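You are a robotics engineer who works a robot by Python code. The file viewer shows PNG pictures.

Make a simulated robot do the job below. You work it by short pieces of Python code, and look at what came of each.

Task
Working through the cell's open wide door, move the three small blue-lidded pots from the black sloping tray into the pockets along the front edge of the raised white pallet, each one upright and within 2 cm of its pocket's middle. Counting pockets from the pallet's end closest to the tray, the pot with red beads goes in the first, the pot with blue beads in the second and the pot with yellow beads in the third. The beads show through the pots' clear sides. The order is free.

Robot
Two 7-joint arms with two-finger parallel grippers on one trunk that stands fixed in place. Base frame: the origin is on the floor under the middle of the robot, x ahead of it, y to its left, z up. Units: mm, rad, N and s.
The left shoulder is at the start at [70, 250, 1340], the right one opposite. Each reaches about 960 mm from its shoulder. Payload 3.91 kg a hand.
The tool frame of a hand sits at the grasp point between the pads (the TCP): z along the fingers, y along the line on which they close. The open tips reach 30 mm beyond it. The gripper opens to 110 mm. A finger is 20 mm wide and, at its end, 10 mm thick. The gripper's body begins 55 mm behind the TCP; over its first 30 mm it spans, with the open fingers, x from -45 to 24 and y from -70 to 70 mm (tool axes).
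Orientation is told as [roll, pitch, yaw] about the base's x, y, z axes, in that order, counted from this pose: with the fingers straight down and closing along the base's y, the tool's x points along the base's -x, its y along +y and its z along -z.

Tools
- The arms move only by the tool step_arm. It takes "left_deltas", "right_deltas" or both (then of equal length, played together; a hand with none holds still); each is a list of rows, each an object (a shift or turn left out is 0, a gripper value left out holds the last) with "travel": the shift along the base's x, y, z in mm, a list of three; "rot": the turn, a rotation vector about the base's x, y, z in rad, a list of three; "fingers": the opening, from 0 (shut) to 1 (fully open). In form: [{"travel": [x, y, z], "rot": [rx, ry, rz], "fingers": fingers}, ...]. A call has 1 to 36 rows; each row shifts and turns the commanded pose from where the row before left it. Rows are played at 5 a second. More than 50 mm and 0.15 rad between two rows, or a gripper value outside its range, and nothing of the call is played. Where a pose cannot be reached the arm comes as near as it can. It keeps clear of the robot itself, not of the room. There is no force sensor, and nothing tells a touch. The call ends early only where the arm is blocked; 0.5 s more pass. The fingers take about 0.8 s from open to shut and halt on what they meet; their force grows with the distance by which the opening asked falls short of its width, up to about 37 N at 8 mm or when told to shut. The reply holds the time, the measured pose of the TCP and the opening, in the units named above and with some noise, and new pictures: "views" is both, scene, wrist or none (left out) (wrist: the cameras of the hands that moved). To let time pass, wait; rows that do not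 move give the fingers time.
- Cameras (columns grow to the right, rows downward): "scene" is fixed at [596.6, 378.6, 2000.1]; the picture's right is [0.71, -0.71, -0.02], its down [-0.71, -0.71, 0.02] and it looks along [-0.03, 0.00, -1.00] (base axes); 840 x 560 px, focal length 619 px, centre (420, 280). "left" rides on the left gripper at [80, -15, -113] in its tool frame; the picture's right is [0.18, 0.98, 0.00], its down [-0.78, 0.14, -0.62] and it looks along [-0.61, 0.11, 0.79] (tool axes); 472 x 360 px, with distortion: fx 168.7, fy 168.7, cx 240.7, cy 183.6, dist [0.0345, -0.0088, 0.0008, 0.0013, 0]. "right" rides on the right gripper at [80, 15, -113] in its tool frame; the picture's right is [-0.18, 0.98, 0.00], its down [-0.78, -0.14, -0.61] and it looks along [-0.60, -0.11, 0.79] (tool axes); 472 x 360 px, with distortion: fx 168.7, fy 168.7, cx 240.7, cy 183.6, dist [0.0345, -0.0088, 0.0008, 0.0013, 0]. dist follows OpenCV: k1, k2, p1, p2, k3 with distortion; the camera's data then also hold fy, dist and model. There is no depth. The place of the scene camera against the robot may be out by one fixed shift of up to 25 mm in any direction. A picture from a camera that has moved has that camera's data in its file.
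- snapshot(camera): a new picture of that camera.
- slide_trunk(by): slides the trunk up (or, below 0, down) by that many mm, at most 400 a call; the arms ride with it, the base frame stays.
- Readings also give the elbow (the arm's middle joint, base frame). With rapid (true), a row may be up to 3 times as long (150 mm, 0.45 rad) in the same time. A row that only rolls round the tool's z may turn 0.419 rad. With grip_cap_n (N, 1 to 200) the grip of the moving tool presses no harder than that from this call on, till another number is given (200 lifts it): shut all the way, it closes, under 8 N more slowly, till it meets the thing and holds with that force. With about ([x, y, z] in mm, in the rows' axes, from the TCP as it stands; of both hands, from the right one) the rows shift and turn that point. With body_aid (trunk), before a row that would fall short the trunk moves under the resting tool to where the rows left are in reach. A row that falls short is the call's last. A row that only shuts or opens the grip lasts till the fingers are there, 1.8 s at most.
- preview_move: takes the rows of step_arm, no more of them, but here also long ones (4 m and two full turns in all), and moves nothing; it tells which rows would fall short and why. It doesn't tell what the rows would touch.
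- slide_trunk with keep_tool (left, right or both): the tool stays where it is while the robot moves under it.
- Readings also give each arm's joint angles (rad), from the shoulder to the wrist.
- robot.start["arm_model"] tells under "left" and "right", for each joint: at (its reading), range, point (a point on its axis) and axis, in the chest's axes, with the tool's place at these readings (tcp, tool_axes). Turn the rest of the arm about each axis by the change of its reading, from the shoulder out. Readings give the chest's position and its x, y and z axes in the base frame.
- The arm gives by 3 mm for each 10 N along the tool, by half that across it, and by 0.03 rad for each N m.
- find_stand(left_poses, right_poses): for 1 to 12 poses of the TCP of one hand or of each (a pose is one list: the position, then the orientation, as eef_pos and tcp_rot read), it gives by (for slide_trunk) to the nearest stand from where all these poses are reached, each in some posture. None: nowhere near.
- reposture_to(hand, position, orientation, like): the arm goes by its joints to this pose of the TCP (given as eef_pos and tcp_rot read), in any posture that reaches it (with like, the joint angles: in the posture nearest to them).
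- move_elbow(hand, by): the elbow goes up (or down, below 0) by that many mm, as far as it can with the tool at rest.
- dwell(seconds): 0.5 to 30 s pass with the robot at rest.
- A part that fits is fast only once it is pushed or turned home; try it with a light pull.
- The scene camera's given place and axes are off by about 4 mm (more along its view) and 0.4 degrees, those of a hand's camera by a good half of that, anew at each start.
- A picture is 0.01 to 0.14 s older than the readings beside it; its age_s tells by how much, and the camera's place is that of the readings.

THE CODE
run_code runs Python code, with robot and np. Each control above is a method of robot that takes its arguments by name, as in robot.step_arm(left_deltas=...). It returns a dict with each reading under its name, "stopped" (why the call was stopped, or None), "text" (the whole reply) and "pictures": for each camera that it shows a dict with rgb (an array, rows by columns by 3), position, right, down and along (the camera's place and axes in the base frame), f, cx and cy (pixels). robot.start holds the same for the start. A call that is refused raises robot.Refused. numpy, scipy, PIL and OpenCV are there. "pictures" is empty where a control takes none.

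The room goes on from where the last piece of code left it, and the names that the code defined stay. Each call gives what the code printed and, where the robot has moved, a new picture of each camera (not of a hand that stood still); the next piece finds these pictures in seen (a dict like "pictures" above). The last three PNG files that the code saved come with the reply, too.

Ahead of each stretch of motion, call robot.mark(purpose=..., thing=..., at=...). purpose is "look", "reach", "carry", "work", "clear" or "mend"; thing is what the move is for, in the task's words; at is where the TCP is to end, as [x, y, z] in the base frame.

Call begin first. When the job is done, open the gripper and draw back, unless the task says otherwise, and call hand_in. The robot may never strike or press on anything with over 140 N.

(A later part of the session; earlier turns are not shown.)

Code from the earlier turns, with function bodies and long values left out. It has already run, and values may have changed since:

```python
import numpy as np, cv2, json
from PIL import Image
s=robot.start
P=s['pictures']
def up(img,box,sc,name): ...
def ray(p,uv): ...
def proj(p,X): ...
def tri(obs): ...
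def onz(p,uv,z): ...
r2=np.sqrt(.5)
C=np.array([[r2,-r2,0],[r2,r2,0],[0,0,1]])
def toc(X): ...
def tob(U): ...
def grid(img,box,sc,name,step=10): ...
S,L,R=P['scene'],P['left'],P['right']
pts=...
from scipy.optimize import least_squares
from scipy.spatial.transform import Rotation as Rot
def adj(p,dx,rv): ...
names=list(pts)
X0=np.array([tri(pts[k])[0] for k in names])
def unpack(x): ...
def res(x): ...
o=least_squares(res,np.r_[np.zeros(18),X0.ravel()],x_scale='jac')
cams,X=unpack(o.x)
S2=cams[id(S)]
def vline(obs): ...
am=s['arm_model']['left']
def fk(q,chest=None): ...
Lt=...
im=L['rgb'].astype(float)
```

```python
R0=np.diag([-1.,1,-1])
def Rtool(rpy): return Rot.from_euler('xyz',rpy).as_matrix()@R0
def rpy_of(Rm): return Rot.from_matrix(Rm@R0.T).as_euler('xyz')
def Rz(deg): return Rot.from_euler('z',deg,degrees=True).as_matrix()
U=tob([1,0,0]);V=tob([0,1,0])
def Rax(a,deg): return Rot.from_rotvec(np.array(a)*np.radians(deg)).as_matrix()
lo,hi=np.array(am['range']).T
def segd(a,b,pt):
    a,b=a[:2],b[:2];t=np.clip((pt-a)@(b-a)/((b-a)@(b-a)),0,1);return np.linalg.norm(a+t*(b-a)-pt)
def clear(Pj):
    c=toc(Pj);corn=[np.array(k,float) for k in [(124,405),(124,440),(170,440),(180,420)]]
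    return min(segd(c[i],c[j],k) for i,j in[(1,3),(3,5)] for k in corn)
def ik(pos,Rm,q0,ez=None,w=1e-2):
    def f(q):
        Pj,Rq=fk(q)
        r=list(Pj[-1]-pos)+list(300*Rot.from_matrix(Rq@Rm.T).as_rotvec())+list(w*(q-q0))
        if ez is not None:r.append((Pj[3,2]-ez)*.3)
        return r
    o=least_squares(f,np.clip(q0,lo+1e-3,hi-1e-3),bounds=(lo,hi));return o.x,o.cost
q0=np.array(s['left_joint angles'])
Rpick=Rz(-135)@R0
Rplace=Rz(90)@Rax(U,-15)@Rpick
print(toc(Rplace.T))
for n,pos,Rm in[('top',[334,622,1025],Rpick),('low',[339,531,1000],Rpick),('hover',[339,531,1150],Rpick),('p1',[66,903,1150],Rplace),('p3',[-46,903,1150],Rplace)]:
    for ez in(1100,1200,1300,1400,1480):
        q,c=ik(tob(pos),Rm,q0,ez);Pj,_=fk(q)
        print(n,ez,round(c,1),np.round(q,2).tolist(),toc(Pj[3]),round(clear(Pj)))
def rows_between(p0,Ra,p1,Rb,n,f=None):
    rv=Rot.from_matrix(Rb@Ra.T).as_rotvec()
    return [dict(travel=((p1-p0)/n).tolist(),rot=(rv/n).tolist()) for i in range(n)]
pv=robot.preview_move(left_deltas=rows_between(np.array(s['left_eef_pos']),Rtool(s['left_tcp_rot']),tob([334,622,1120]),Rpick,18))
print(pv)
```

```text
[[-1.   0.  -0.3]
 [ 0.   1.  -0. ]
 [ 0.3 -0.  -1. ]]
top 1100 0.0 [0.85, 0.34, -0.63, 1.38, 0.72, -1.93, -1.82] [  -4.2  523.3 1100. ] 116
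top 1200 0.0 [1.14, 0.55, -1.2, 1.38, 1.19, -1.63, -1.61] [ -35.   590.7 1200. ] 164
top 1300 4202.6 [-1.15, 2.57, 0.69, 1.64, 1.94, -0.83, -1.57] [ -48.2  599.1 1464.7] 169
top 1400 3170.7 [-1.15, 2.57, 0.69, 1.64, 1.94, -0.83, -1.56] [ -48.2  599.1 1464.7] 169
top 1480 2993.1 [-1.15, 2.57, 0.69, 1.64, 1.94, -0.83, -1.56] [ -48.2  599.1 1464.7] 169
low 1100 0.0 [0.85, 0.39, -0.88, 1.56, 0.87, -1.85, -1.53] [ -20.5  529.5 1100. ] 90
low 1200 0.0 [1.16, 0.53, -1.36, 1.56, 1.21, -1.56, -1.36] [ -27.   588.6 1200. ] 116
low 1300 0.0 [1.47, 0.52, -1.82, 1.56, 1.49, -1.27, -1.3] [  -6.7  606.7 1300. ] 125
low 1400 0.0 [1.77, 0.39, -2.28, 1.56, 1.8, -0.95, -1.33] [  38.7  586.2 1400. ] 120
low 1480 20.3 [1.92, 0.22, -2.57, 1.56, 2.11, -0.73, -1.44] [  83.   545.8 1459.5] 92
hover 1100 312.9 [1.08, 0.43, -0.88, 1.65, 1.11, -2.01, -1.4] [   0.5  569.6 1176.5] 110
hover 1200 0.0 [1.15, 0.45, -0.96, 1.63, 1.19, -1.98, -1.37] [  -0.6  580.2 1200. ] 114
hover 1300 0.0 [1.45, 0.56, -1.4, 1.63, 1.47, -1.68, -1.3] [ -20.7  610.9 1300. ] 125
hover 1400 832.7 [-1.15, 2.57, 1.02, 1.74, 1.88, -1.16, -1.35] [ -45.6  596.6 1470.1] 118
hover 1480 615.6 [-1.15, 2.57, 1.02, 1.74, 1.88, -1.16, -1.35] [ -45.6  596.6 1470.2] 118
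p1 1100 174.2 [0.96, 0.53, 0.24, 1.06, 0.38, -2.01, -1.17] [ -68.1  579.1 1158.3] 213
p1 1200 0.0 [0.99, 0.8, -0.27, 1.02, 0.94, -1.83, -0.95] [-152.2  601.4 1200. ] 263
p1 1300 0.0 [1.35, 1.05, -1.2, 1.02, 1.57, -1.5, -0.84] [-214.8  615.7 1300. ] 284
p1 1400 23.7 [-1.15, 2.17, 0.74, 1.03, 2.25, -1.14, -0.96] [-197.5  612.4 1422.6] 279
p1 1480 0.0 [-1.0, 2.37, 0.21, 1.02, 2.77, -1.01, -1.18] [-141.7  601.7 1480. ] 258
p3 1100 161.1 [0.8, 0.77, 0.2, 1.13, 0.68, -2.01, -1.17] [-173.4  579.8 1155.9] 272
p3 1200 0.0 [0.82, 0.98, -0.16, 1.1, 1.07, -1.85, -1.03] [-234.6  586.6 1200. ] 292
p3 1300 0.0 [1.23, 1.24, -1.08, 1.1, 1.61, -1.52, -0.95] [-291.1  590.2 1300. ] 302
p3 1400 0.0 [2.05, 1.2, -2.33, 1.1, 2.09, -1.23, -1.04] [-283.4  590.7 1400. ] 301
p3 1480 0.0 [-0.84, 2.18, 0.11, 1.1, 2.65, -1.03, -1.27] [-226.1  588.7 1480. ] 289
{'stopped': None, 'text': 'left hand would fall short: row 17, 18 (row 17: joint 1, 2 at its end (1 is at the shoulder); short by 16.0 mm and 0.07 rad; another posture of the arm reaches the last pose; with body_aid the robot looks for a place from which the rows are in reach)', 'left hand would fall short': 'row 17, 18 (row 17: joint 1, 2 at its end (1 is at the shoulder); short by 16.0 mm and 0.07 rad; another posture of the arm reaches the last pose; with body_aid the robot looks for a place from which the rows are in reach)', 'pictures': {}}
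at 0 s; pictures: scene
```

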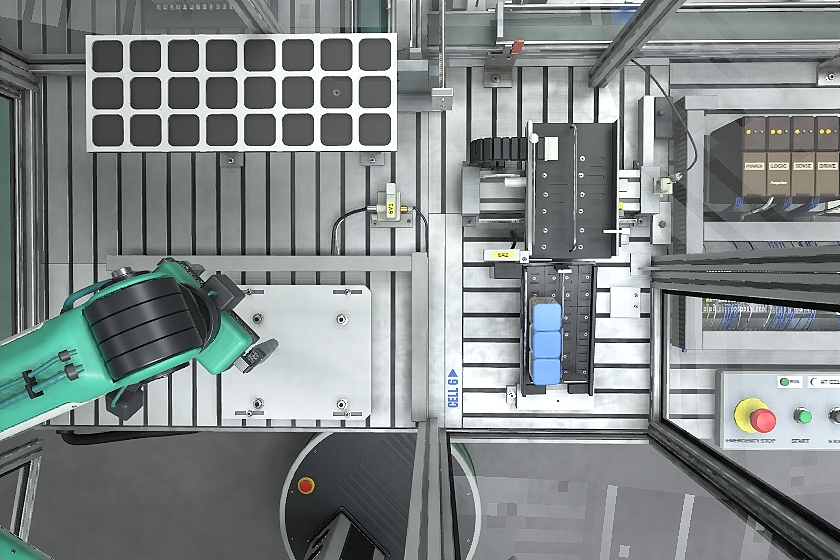

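```python
qn=np.array([1.3,.6,-1.3,1.5,1.4,-1.6,-1.4])
def show(qa,qb,n=10):
    for t in np.linspace(0,1,n+1):
        Pj,Rq=fk(qa+t*(qb-qa));print('  %.1f'%t,'tcp',toc(Pj[-1]),'wrist',toc(Pj[5]),'elb',toc(Pj[3]),'tilt',round(np.degrees(np.arccos(-Rq[2,2]))),'cam',toc(Pj[-1]+Rq@[90,-15,-113]),'clr',round(clear(Pj)))
for pos,yaw,ez in[([250,630,1120],-135,1250),([100,660,1230],-90,1270)]:
    q,c=ik(tob(pos),Rz(yaw)@R0,qn,ez);print(pos,c,np.round(q,2).tolist());show(q0,q)
```

```text
[250, 630, 1120] 6.03418652915179e-06 [1.24, 0.78, -1.17, 1.65, 1.35, -1.75, -1.55]
code6:5: RuntimeWarning: invalid value encountered in arccos
  Pj,Rq=fk(qa+t*(qb-qa));print('  %.1f'%t,'tcp',toc(Pj[-1]),'wrist',toc(Pj[5]),'elb',toc(Pj[3]),'tilt',round(np.degrees(np.arccos(-Rq[2,2]))),'cam',toc(Pj[-1]+Rq@[90,-15,-113]),'clr',round(clear(Pj)))
Traceback (most recent call last):
  File "code6", line 7, in <module>
    q,c=ik(tob(pos),Rz(yaw)@R0,qn,ez);print(pos,c,np.round(q,2).tolist());show(q0,q)
                                                                          ~~~~^^^^^^
  File "code6", line 5, in show
    Pj,Rq=fk(qa+t*(qb-qa));print('  %.1f'%t,'tcp',toc(Pj[-1]),'wrist',toc(Pj[5]),'elb',toc(Pj[3]),'tilt',round(np.degrees(np.arccos(-Rq[2,2]))),'cam',toc(Pj[-1]+Rq@[90,-15,-113]),'clr',round(clear(Pj)))
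                                                                                                         ~~~~~^^^^^^^^^^^^^^^^^^^^^^^^^^^^^^^^^
ValueError: cannot convert float NaN to integer
at 0 s; pictures: none, as the robot has not moved
```

```python
def show(qa,qb,n=10):
    for t in np.linspace(0,1,n+1):
        Pj,Rq=fk(qa+t*(qb-qa));print('  %.1f'%t,'tcp',toc(Pj[-1]),'wrist',toc(Pj[5]),'elb',toc(Pj[3]),'tilt',round(np.degrees(np.arccos(min(1,-Rq[2,2])))),'cam',toc(Pj[-1]+Rq@[90,-15,-113]),'clr',round(clear(Pj)))
for pos,yaw,ez in[([250,630,1120],-135,1250),([100,660,1230],-90,1300)]:
    q,c=ik(tob(pos),Rz(yaw)@R0,qn,ez);print(pos,c,np.round(q,2).tolist());show(q0,q)
# what would the hand camera see from the stop on the way in?
def camat(pos,Rm):
    c=dict(Lt);c['position']=pos+Rm@Lt['position']
    for k in('right','down','along'):c[k]=Rm@Lt[k]
    return c
for pos in([250,630,1120],[270,600,1110],[240,570,1110],[334,622,1100]):
    c=camat(tob(pos),Rpick);print(pos,toc(c['position']),proj(c,tob([[339,531,994],[336,576,1007],[334,622,1018],[312,630,995]])).round().tolist())
```

```text
[250, 630, 1120] 6.03418652915179e-06 [1.24, 0.78, -1.17, 1.65, 1.35, -1.75, -1.55]
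  0.0 tcp [ -80.3  649.5 1327.1] wrist [ -80.4  649.3 1517.1] elb [-408.2  489.9 1450.7] tilt 0 cam [-133.4  575.1 1440. ] clr 293
  0.1 tcp [ -81.9  666.1 1293.9] wrist [ -91.6  673.3 1483.6] elb [-411.   501.2 1408.2] tilt 4 cam [-152.1  605.8 1405.9] clr 308
  0.2 tcp [ -72.8  678.6 1259. ] wrist [ -90.   693.2 1447.6] elb [-404.6  514.6 1367.3] tilt 7 cam [-158.1  635.5 1368.3] clr 308
  0.3 tcp [ -53.   686.9 1224.6] wrist [ -75.4  708.4 1412. ] elb [-389.4  529.6 1329.7] tilt 9 cam [-150.   663.8 1330.2] clr 308
  0.4 tcp [ -23.5  690.9 1193. ] wrist [ -48.5  718.1 1379.3] elb [-366.   545.7 1296.9] tilt 11 cam [-127.5  690.1 1294.3] clr 308
  0.5 tcp [  14.2  690.3 1165.9] wrist [ -11.   721.6 1351.6] elb [-335.3  562.  1270.1] tilt 12 cam [ -91.   713.2 1263.4] clr 307
  0.6 tcp [  57.8  685.3 1144.4] wrist [  35.1  718.2 1330.2] elb [-298.4  577.8 1250.3] tilt 12 cam [ -41.7  731.4 1239.7] clr 291
  0.7 tcp [ 105.3  676.1 1129.2] wrist [  86.9  707.3 1315.7] elb [-256.6  592.2 1238.3] tilt 11 cam [  18.5  742.9 1224.6] clr 265
  0.8 tcp [ 154.4  663.3 1120.3] wrist [ 141.8  688.8 1308.2] elb [-211.3  604.1 1234.3] tilt 9 cam [  86.9  745.9 1218.9] clr 238
  0.9 tcp [ 203.1  647.6 1117.4] wrist [ 197.   662.8 1306.7] elb [-163.8  612.6 1238.3] tilt 5 cam [ 160.3  738.6 1222.2] clr 211
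  1.0 tcp [ 250.  630. 1120.] wrist [ 249.9  630.  1310. ] elb [-115.5  617.  1250. ] tilt 0 cam [ 235.  720. 1233.] clr 185
[100, 660, 1230] 4.302175908617815e-05 [1.3, 1.12, -1.02, 1.85, 1.54, -1.9, -0.88]
  0.0 tcp [ -80.3  649.5 1327.1] wrist [ -80.4  649.3 1517.1] elb [-408.2  489.9 1450.7] tilt 0 cam [-133.4  575.1 1440. ] clr 293
  0.1 tcp [ -85.6  657.2 1308.6] wrist [ -91.2  661.6 1498.5] elb [-413.2  495.3 1421. ] tilt 2 cam [-149.8  591.8 1421.3] clr 308
  0.2 tcp [ -83.9  663.4 1289.5] wrist [ -94.3  672.2 1479. ] elb [-412.4  503.2 1392.2] tilt 4 cam [-158.9  608.7 1401.3] clr 308
  0.3 tcp [ -75.6  668.  1271.2] wrist [ -89.5  680.9 1460.2] elb [-406.1  513.3 1365.4] tilt 6 cam [-160.1  625.6 1381.4] clr 308
  0.4 tcp [ -61.1  671.3 1254.7] wrist [ -77.2  687.6 1443.3] elb [-394.4  525.3 1341.7] tilt 7 cam [-153.4  642.6 1363.1] clr 308
  0.5 tcp [ -41.3  673.  1240.9] wrist [ -58.1  691.6 1429.3] elb [-378.   538.7 1321.7] tilt 8 cam [-138.9  659.3 1347.6] clr 308
  0.6 tcp [ -17.2  673.3 1230.7] wrist [ -33.1  692.7 1419. ] elb [-357.4  553.1 1306.4] tilt 8 cam [-117.1  675.  1336.1] clr 298
  0.7 tcp [  10.1  672.1 1224.4] wrist [  -3.5  690.4 1413. ] elb [-333.1  567.7 1296.3] tilt 7 cam [ -88.7  689.1 1329.4] clr 281
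  0.8 tcp [  39.5  669.3 1222.2] wrist [  29.4  684.3 1411.3] elb [-306.1  582.1 1291.7] tilt 5 cam [ -54.7  700.7 1328.2] clr 262
  0.9 tcp [  69.8  665.3 1224.1] wrist [  64.4  674.2 1413.8] elb [-277.   595.4 1292.9] tilt 3 cam [ -16.1  709.  1332.8] clr 242
  1.0 tcp [ 100.  660. 1230.] wrist [ 100.  660. 1420.] elb [-246.6  607.1 1300. ] tilt 0 cam [  25.7  713.  1343. ] clr 221
[250, 630, 1120] [ 235.  710. 1233.] [[279.0, 187.0], [287.0, 170.0], [300.0, 147.0], [283.0, 132.0]]
[270, 600, 1110] [ 255.  680. 1223.] [[274.0, 175.0], [283.0, 155.0], [296.0, 125.0], [277.0, 110.0]]
[240, 570, 1110] [ 225.  650. 1223.] [[298.0, 162.0], [312.0, 138.0], [332.0, 103.0], [310.0, 87.0]]
[334, 622, 1100] [ 319.  702. 1213.] [[234.0, 184.0], [236.0, 165.0], [241.0, 137.0], [225.0, 121.0]]
at 0 s; pictures: none, as the robot has not moved
```

```python
L2,R2=cams[id(L)],cams[id(R)]
X,e=tri([(S2,(503.3,254.8)),(R2,(367,184))]);print('sensor',toc(X),e)
assert X[2]<1060
tgt=tob([275,628,1115])
q,c=ik(tgt,Rpick,qn,1270);print(q.round(2).tolist(),c)
robot.mark(purpose='reach',thing='pot with yellow beads',at=tgt.tolist())
r=robot.reposture_to(hand='left',position=tgt.tolist(),orientation=rpy_of(Rpick).tolist(),like=q.tolist())
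print(r['text'])
print(toc(r['left_eef_pos']),toc(r['left_elbow']))
```

```text
sensor [ 259.2  720.  1056.3] [array([-0.8, -0. ]), array([-0.4,  0.3])]
[1.33, 0.74, -1.3, 1.59, 1.39, -1.67, -1.54] 2.5928998074145036e-06
clock: 3.2
left_eef_pos: [639.4, 250.0, 1114.6]
left_tcp_rot: [-0.003, -0.003, -2.354]
left_grip_width: 110.2
left_joint angles: [1.325, 0.74, -1.292, 1.597, 1.391, -1.686, -1.532]
left_elbow: [367.4, 506.5, 1269.5]
right_eef_pos: [423.6, 20.8, 1317.2]
right_tcp_rot: [-0.002, 0.001, -0.001]
right_grip_width: 110.0
right_joint angles: [1.707, 0.253, -1.236, 1.93, -1.311, 1.864, -1.403]
right_elbow: [455.2, -331.7, 1397.1]
trunk travel left (down, up): [-775.0, 165.0]
chest position: [6.0, 0.8, 1338.2]
chest axes: [[1.0, 0.0, -0.0043], [0.0, 1.0, -0.001], [0.0043, 0.001, 1.0]]
[ 275.3  628.9 1114.6] [ -98.4  617.9 1269.5]
at 3 s; pictures: scene, left
```

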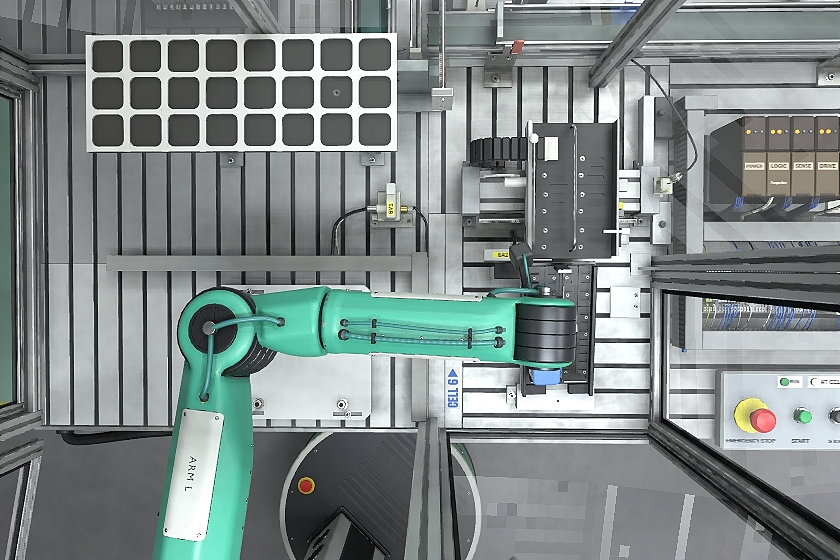

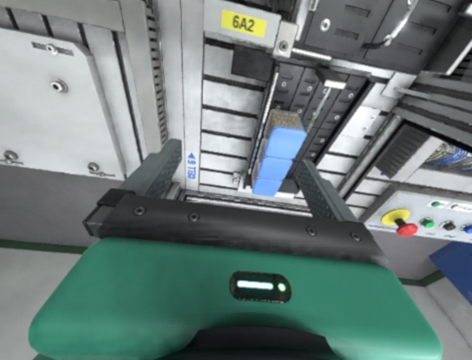

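```python
L1=seen['left'];cur=r
grid(L1['rgb'],(225,55,355,205),8,'a.png')
grid(S['rgb'],(510,255,610,405),8,'b.png')
up(L1['rgb'],(0,0,472,360),3,'c.png')
```

```text
at 3 s; pictures: a.png, b.png, c.png
```

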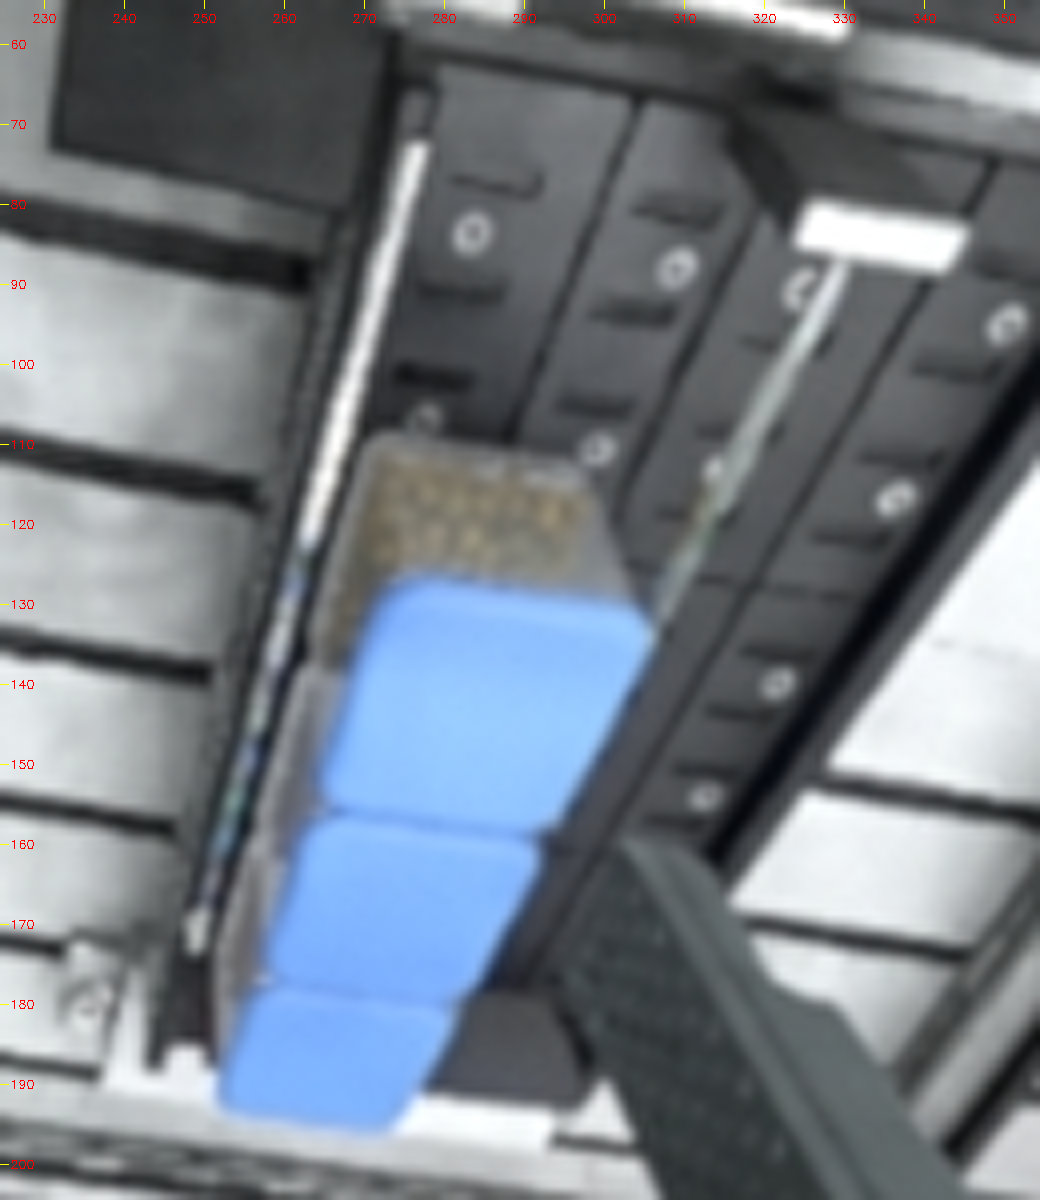

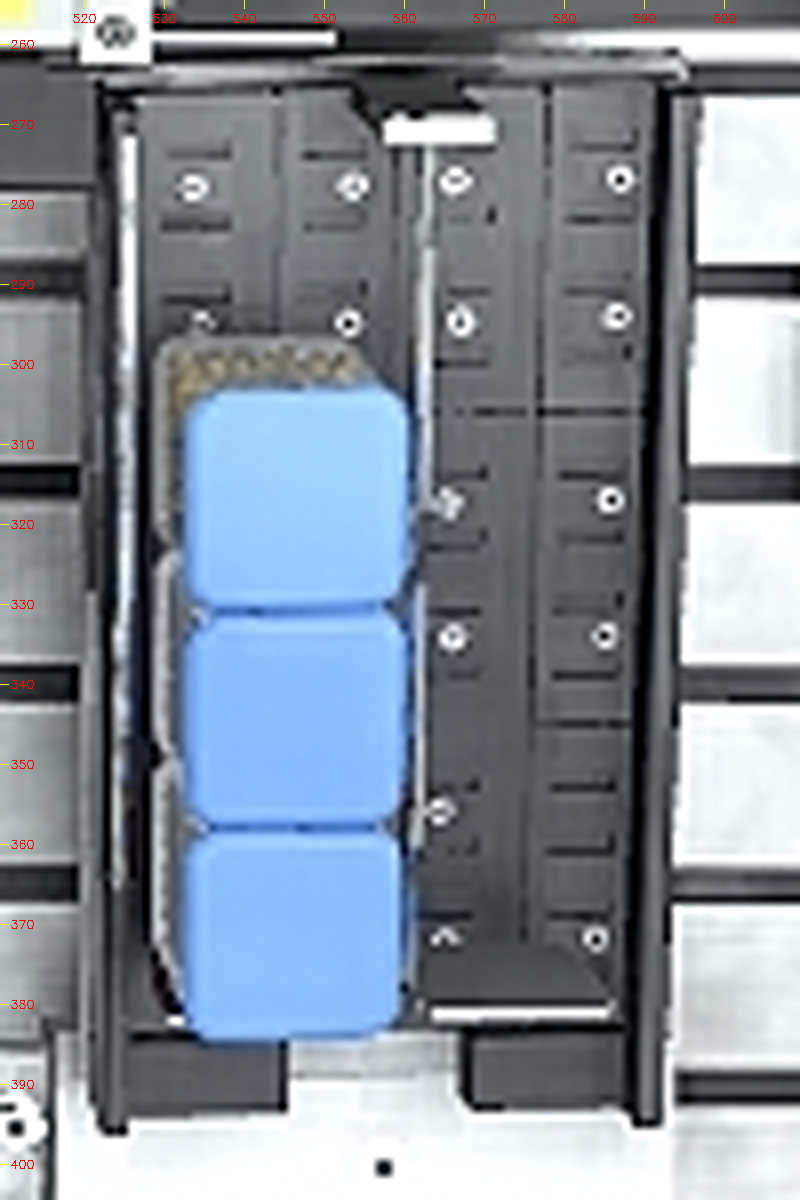

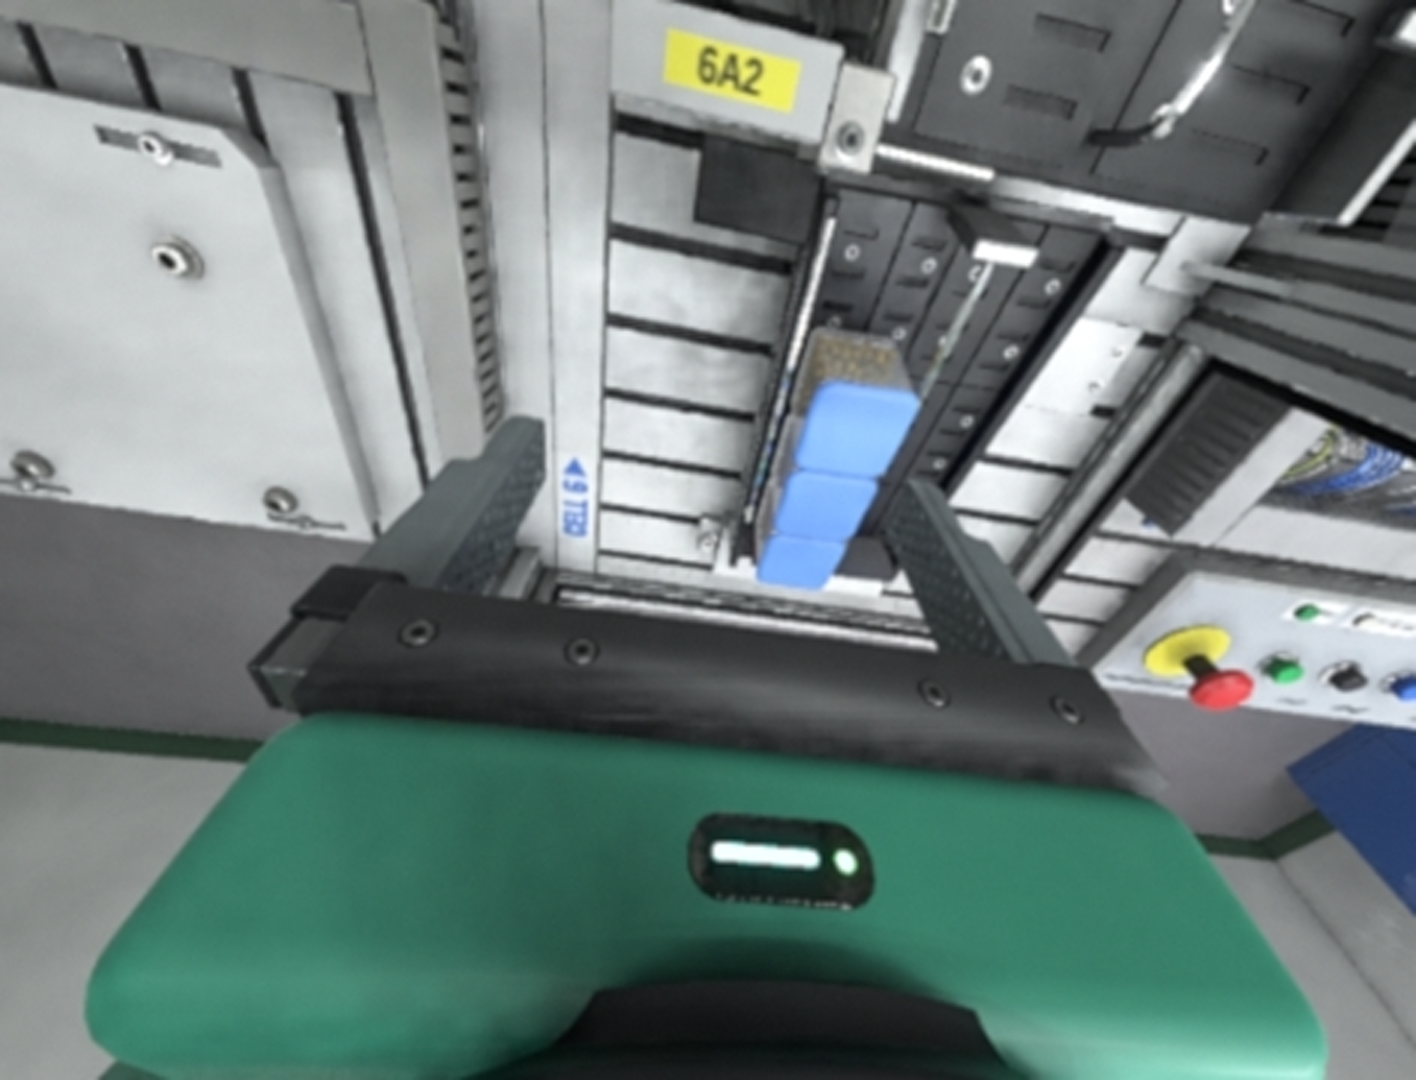

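```python
pts['arrow'].append((L1,(191.3,151.7)));pts['bolt1'].append((L1,(57,85.7)));pts['bolt2'].append((L1,(92,166.3)));pts['estop'].append((L1,(407,230.3)))
pts['lid2'].append((L1,(274.7,168.8)))
new={'sA':((533.5,277.8),(283.5,83.5)),'sB':((553.5,277.6),(309.2,88)),'sC':((587,276.8),(350.3,95)),'sD':((553.2,294.8),(299.2,110.5)),'sE':((586.6,294),(336.6,117)),'sF':((585.8,316.9),(321.8,140)),'sG':((585,333.9),(312.5,154)),
'block':((564.4,270.7),(334.7,84)),'mrail':((563,272.5),(329.7,87)),'lrail0':((525.6,271),(276.6,72.3)),'lrail1':((524.3,365),(248.8,173.5)),
'j32':((546.5,330.7),(279.5,157.3)),'j21':((546.3,357.8),(269.5,178.7)),'j10':((546,384.3),(263,195.2)),'sens':((503.3,254.8),(243.3,23)),'sensscrew':((523.8,258.5),(283,45.3)),'potbot':((542,296.6),(284,109.8))}
for k,(a,b) in new.items(): pts[k]=[(S,a),(L1,b)]
def bundle(pts,hand):
    names=list(pts);X0=np.array([tri(pts[k])[0] for k in names])
    def unpack(x):
        cams={id(S):adj(S,x[0:3],x[3:6]),id(R):adj(R,x[12:15],x[15:18])}
        for i,h in enumerate(hand):
            M=np.array([h['right'],h['down'],h['along']]).T
            cams[id(h)]=adj(h,M@x[6:9]+x[18+6*i:21+6*i],M@x[9:12]+x[21+6*i:24+6*i])
        return cams,x[18+6*len(hand):].reshape(-1,3)
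    def res(x):
        cams,X=unpack(x);r=[]
        for k,Xi in zip(names,X):
            for p,uv in pts[k]: r+=list((proj(cams[id(p)],Xi)[0]-uv)/0.5)
        r+=list(x[0:3]/13)+list(x[3:6]/.005)+list(x[6:9]/1.8)+list(x[9:12]/.004)+list(x[12:15]/2)+list(x[15:18]/.004)
        for i in range(len(hand)): r+=list(x[18+6*i:21+6*i]/.5)+list(x[21+6*i:24+6*i]/.002)
        return np.array(r)
    o=least_squares(res,np.r_[np.zeros(18+6*len(hand)),X0.ravel()],x_scale='jac',loss='soft_l1',max_nfev=40)
    cams,X=unpack(o.x);print('scene',o.x[:3],o.x[3:6]*1e3,'left',o.x[6:9],o.x[9:12]*1e3,o.cost)
    return cams,dict(zip(names,X)),o.x
cams,XX,bx=bundle(pts,[L,L1])
for k,Xi in XX.items(): print(k,toc(Xi),[np.round(proj(cams[id(p)],Xi)[0]-uv,1).tolist() for p,uv in pts[k]])
S2=cams[id(S)]
F=toc(np.array([XX[k] for k in('sA','sB','sC','sD','sE','sF','sG')]))
co=np.linalg.lstsq(np.c_[F[:,1],np.ones(7)],F[:,2],rcond=None)[0];print('floor',co[0],np.degrees(np.arctan(co[0])))
```

```text
scene [-7.   3.8  8.3] [  5.4 -13.2   1.7] left [-0.  -1.1  1. ] [-6.9 -1.1 -1. ] 33.380895372737285
arrow [186.6 523.8 903.6] [[-0.7, -0.1], [-0.2, 0.1], [-0.5, 0.2], [-0.0, 0.0]]
dot [369.1 472.2 929. ] [[-0.0, 0.1], [0.1, -0.0], [-0.0, 0.2]]
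bolt1 [-10.7 612.1 923.5] [[-0.6, 0.4], [-0.2, 0.0], [-0.2, 0.4], [-0.0, -0.2]]
bolt2 [ -9.3 464.  924.5] [[-0.0, 0.2], [-0.2, 0.4], [0.5, -0.4], [0.5, -0.2]]
bolt3 [-158.9  612.9  917. ] [[-0.1, -0.1], [-0.1, -0.1]]
palFL [-359.8  870.8 1103. ] [[0.0, -0.0], [0.0, -0.0]]
palBL [-359.2 1041.4 1104.8] [[0.2, -0.0], [0.2, -0.1]]
lid1 [336.9 533.6 998.9] [[0.4, 0.1], [0.1, -0.3], [0.7, -0.1]]
lid2 [ 335.6  578.5 1009.2] [[0.5, -0.1], [0.4, -0.1], [-0.3, 0.3]]
lid3 [ 332.4  623.5 1022.9] [[0.0, 0.1], [0.2, 0.1]]
estop [698.9 449.4 974.9] [[-0.1, -0.2], [-0.5, -0.3], [0.1, -0.1]]
sA [317.7 685.4 981.8] [[-0.2, 0.1], [0.1, -0.0]]
sB [351.2 686.  980.5] [[0.0, -0.0], [-0.0, 0.0]]
sC [406.6 687.3 979.5] [[-0.0, 0.0], [0.0, -0.0]]
sD [352.1 657.3 973.8] [[-0.0, 0.0], [0.0, -0.0]]
sE [407.  658.4 974.8] [[-0.1, 0.2], [0.1, -0.1]]
sF [407.8 619.9 966.9] [[-0.1, 0.2], [0.2, -0.1]]
sG [408.1 590.9 960.5] [[-0.2, 0.1], [0.2, -0.1]]
block [ 360.6  697.7 1020.3] [[0.1, -0.4], [-0.1, 0.2]]
mrail [ 359.3  694.1 1015.4] [[-0.0, 0.0], [0.0, -0.0]]
lrail0 [ 300.9  696.5 1007.4] [[-0.1, 0.0], [0.0, -0.0]]
lrail1 [304.6 540.3 975.6] [[0.2, -0.0], [-0.3, -0.0]]
j32 [ 334.8  601.  1012.6] [[0.6, -0.1], [-0.5, 0.0]]
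j21 [ 335.1  556.2 1004.6] [[-0.0, 0.0], [0.0, 0.0]]
j10 [336.6 512.  996.5] [[0.1, -0.0], [-0.2, -0.0]]
sens [ 259.1  723.  1059.2] [[0.1, -1.5], [-0.1, 0.2]]
sensscrew [-1742.3   316.8 14472.9] [[0.1, -0.2], [-7.0, 0.5]]
potbot [333.  653.6 969.1] [[-0.8, 0.3], [0.6, -0.1]]
floor 0.2091075871292952 11.810798508062298
at 3 s; pictures: none, as the robot has not moved
```

```python
pts.pop('sensscrew');pts.pop('sens');pts.pop('potbot')
cams,XX,bx=bundle(pts,[L,L1])
for k,Xi in XX.items(): print(k,toc(Xi))
S2=cams[id(S)]
F=toc(np.array([XX[k] for k in('sA','sB','sC','sD','sE','sF','sG')]))
co=np.linalg.lstsq(np.c_[F[:,1],np.ones(7)],F[:,2],rcond=None)[0];print('floor',co[0],np.degrees(np.arctan(co[0])),np.polyval(co,632))
def rsq(w,r,n=6):
    o=[]
    for k,(sx,sy) in enumerate([(1,1),(-1,1),(-1,-1),(1,-1)]):
        for a in np.linspace(k*np.pi/2,(k+1)*np.pi/2,n): o.append([sx*(w/2-r)+r*np.cos(a),sy*(w/2-r)+r*np.sin(a),0])
    return np.array(o)
def potlines(c,Rm,h=50,w=45):
    return [c+(rsq(w,7)+[0,0,-d])@Rm.T for d in(0,h)]
def overlay(p,cam,lines,box,sc,name):
    x0,y0,x1,y1=box
    c=cv2.resize(p['rgb'][y0:y1,x0:x1],None,fx=sc,fy=sc,interpolation=cv2.INTER_CUBIC).copy()
    for i,l in enumerate(lines):
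        uv=(proj(cam,l)-[x0,y0]+.5)*sc
        cv2.polylines(c,[uv.round().astype(np.int32)],True,[(255,0,0),(0,255,0)][i%2],1,cv2.LINE_AA)
    Image.fromarray(c).save(name)
Rp=Rax(U,12)@C.T
c2=tob([335,578,1008.5])
lines=sum([potlines(c2+Rp@[0,45.5*k,0],Rp) for k in(-1,0,1)],[])
overlay(L1,cams[id(L1)],lines,(225,55,355,205),7,'a.png')
overlay(S,S2,lines,(510,255,610,405),7,'b.png')
overlay(L,cams[id(L)],lines,(70,115,150,195),12,'c.png')
```

```text
scene [7.3 2.5 7.7] [6.1 0.5 2. ] left [0.  0.  2.5] [-1.1 -0.3 -1.4] 9.828389074824088
arrow [186.8 522.9 900.4]
dot [369.6 471.4 926.5]
bolt1 [-11.3 611.5 921.3]
bolt2 [ -9.9 462.6 921.8]
bolt3 [-159.5  612.   918.6]
palFL [-362.   872.9 1099.3]
palBL [-360.9 1044.3 1100.7]
lid1 [338.  533.3 995.9]
lid2 [ 336.2  578.4 1007.4]
lid3 [ 333.7  623.7 1019.3]
estop [698.6 450.  973. ]
sA [318.1 685.3 980.5]
sB [351.3 686.  980.4]
sC [406.3 687.5 979.8]
sD [352.4 657.3 972.9]
sE [407.  658.5 974.5]
sF [408.  620.  965.9]
sG [408.5 590.8 958.9]
block [ 361.   697.5 1019.5]
mrail [ 359.7  694.  1014.6]
lrail0 [ 300.9  696.4 1008.9]
lrail1 [305.2 540.  973.5]
j32 [ 335.1  601.3 1012.4]
j21 [ 335.7  556.3 1003.4]
j10 [337.3 511.8 994.6]
floor 0.22126641812758263 12.476610725760136 968.1622438751002
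at 3 s; pictures: a.png, b.png, c.png
```

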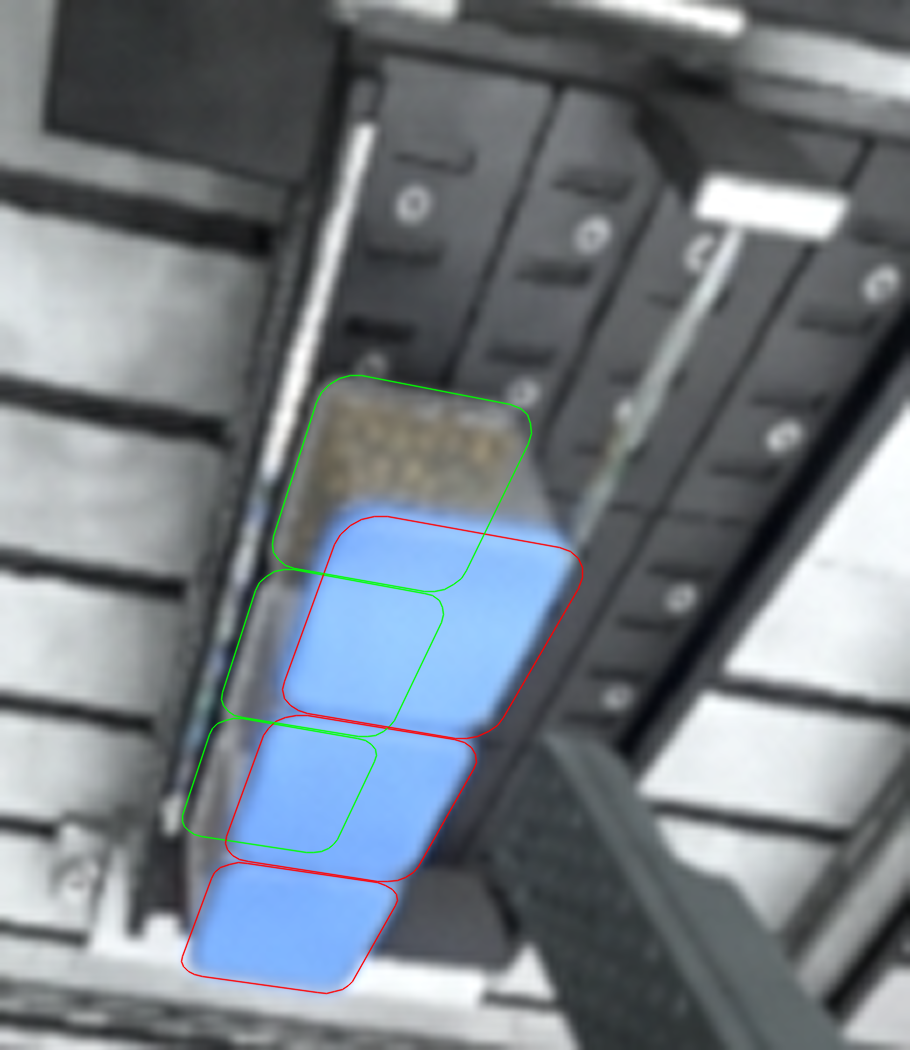

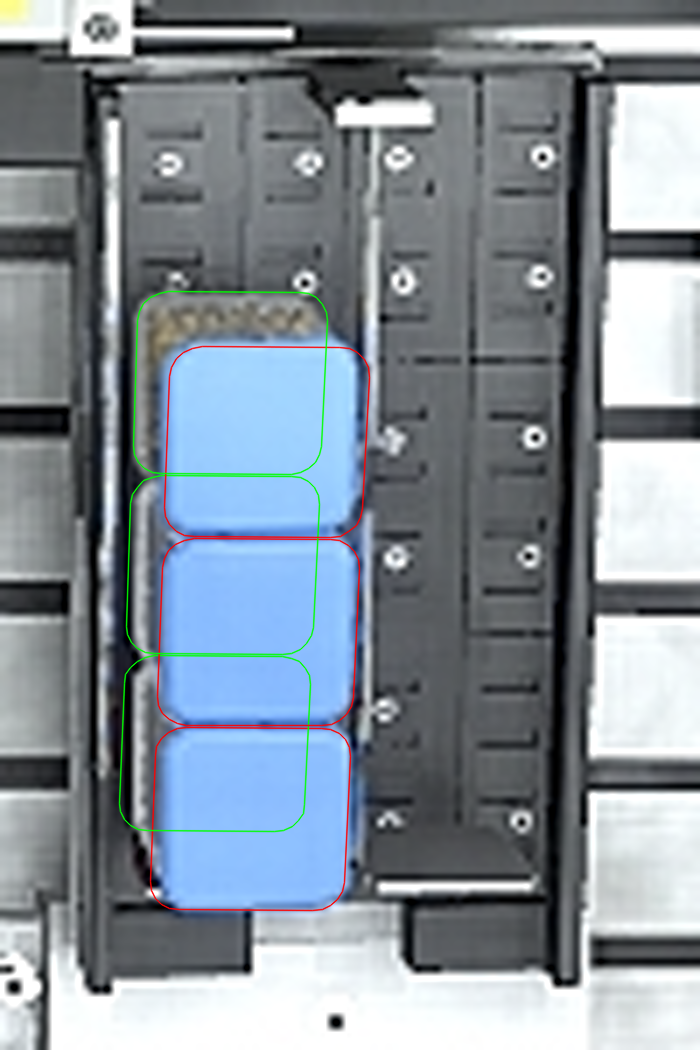

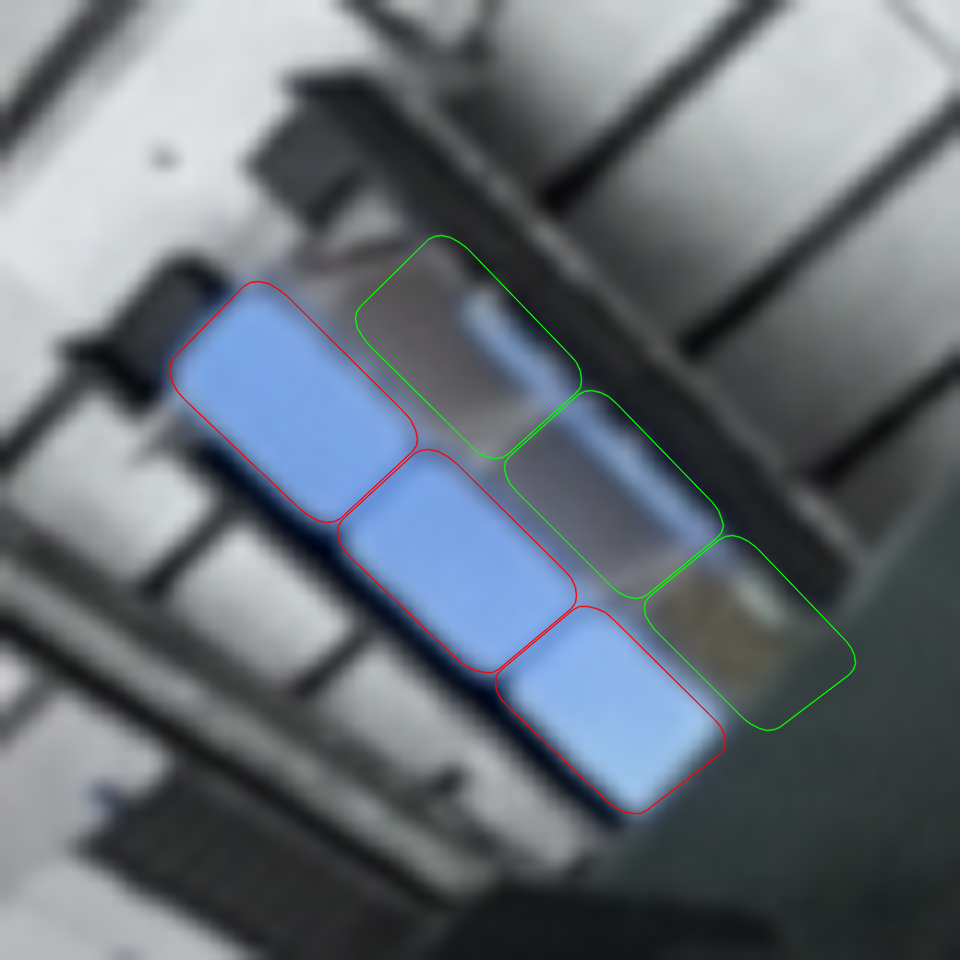

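```python
from scipy.spatial.transform import Slerp
from scipy.interpolate import CubicSpline
cmd={'p':tgt.copy(),'R':Rpick.copy(),'f':1.0}
def mkrows(poses,fing=None):
    rows=[];p,Rm=cmd['p'],cmd['R']
    for i,(p1,R1) in enumerate(poses):
        d=p1-p;rv=Rot.from_matrix(R1@Rm.T).as_rotvec()
        assert np.linalg.norm(d)<49.5 and np.linalg.norm(rv)<.149,(i,d,rv)
        row=dict(travel=d.tolist(),rot=rv.tolist())
        if fing is not None and fing[i] is not None: row['fingers']=float(fing[i])
        rows.append(row);p,Rm=p1,R1
    return rows
def play(poses,fing=None,**kw):
    global cur
    rows=mkrows(poses,fing)
    cur=robot.step_arm(left_deltas=rows,**kw)
    cmd['p'],cmd['R']=poses[-1]
    print('stopped',cur['stopped'],'t',cur['clock'],'tcp',toc(cur['left_eef_pos']),'want',toc(cmd['p']),'roterr',np.degrees(Rot.from_matrix(Rtool(cur['left_tcp_rot'])@cmd['R'].T).as_rotvec()),'grip',cur['left_grip_width'],'elbow',toc(cur['left_elbow']),cur['left_joint angles'],cur['chest position'])
    if 'short' in cur['text']: print(cur['text'])
    return cur
def ease(n): 
    t=np.arange(1,n+1)/n;return (1-np.cos(np.pi*t))/2
def line(p1,R1,n):
    sl=Slerp([0,1],Rot.from_matrix([cmd['R'],R1]))
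    return [(cmd['p']+t*(p1-cmd['p']),sl(t).as_matrix()) for t in ease(n)]
tyaw=1.3
Rg=Rz(tyaw)@Rax(U,12)@Rpick
nrm=-Rg[:,2];print(toc(nrm))
lid3=tob([333.6,623.3,1018.5])
h=lid3+nrm*50
robot.mark(purpose='reach',thing='pot with yellow beads',at=(lid3+nrm*16).tolist())
n=6
play(line(h,Rg,n),fing=list(np.linspace(1,.6,n+1)[1:]))
```

```text
[ 0.  -0.2  1. ]
stopped None t 5.5 tcp [ 334.2  612.7 1067.2] want [ 333.8  612.9 1067.4] roterr [0.  0.1 0.2] grip 66.3 elbow [ -38.6  607.3 1251.1] [1.306, 0.585, -1.393, 1.548, 1.14, -1.632, -1.398] [5.9, 0.4, 1338.3]
at 5 s; pictures: scene, left
```

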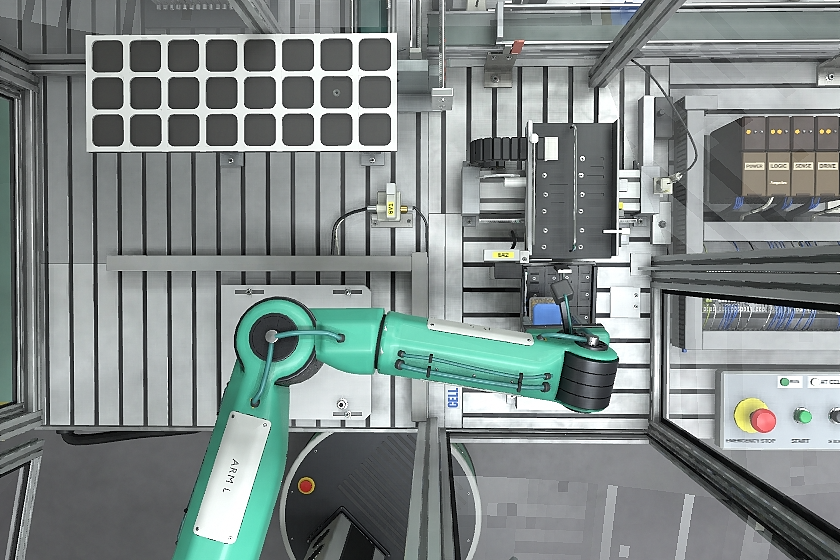

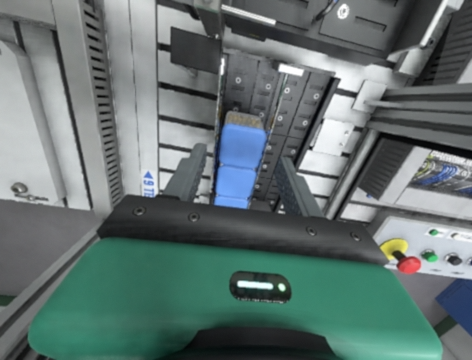

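```python
Lh=seen['left']
def handcam(h):
    M=np.array([h['right'],h['down'],h['along']]).T
    return adj(h,M@bx[6:9],M@bx[9:12])
Rp=Rz(tyaw)@Rax(U,12)@C.T
lines=sum([potlines(lid3+Rp@[0,45.5*k,0],Rp) for k in(-2,-1,0)],[])
overlay(Lh,handcam(Lh),lines,(190,45,340,215),7,'a.png')
grid(Lh['rgb'],(190,45,340,215),7,'b.png')
```

```text
at 5 s; pictures: a.png, b.png
```

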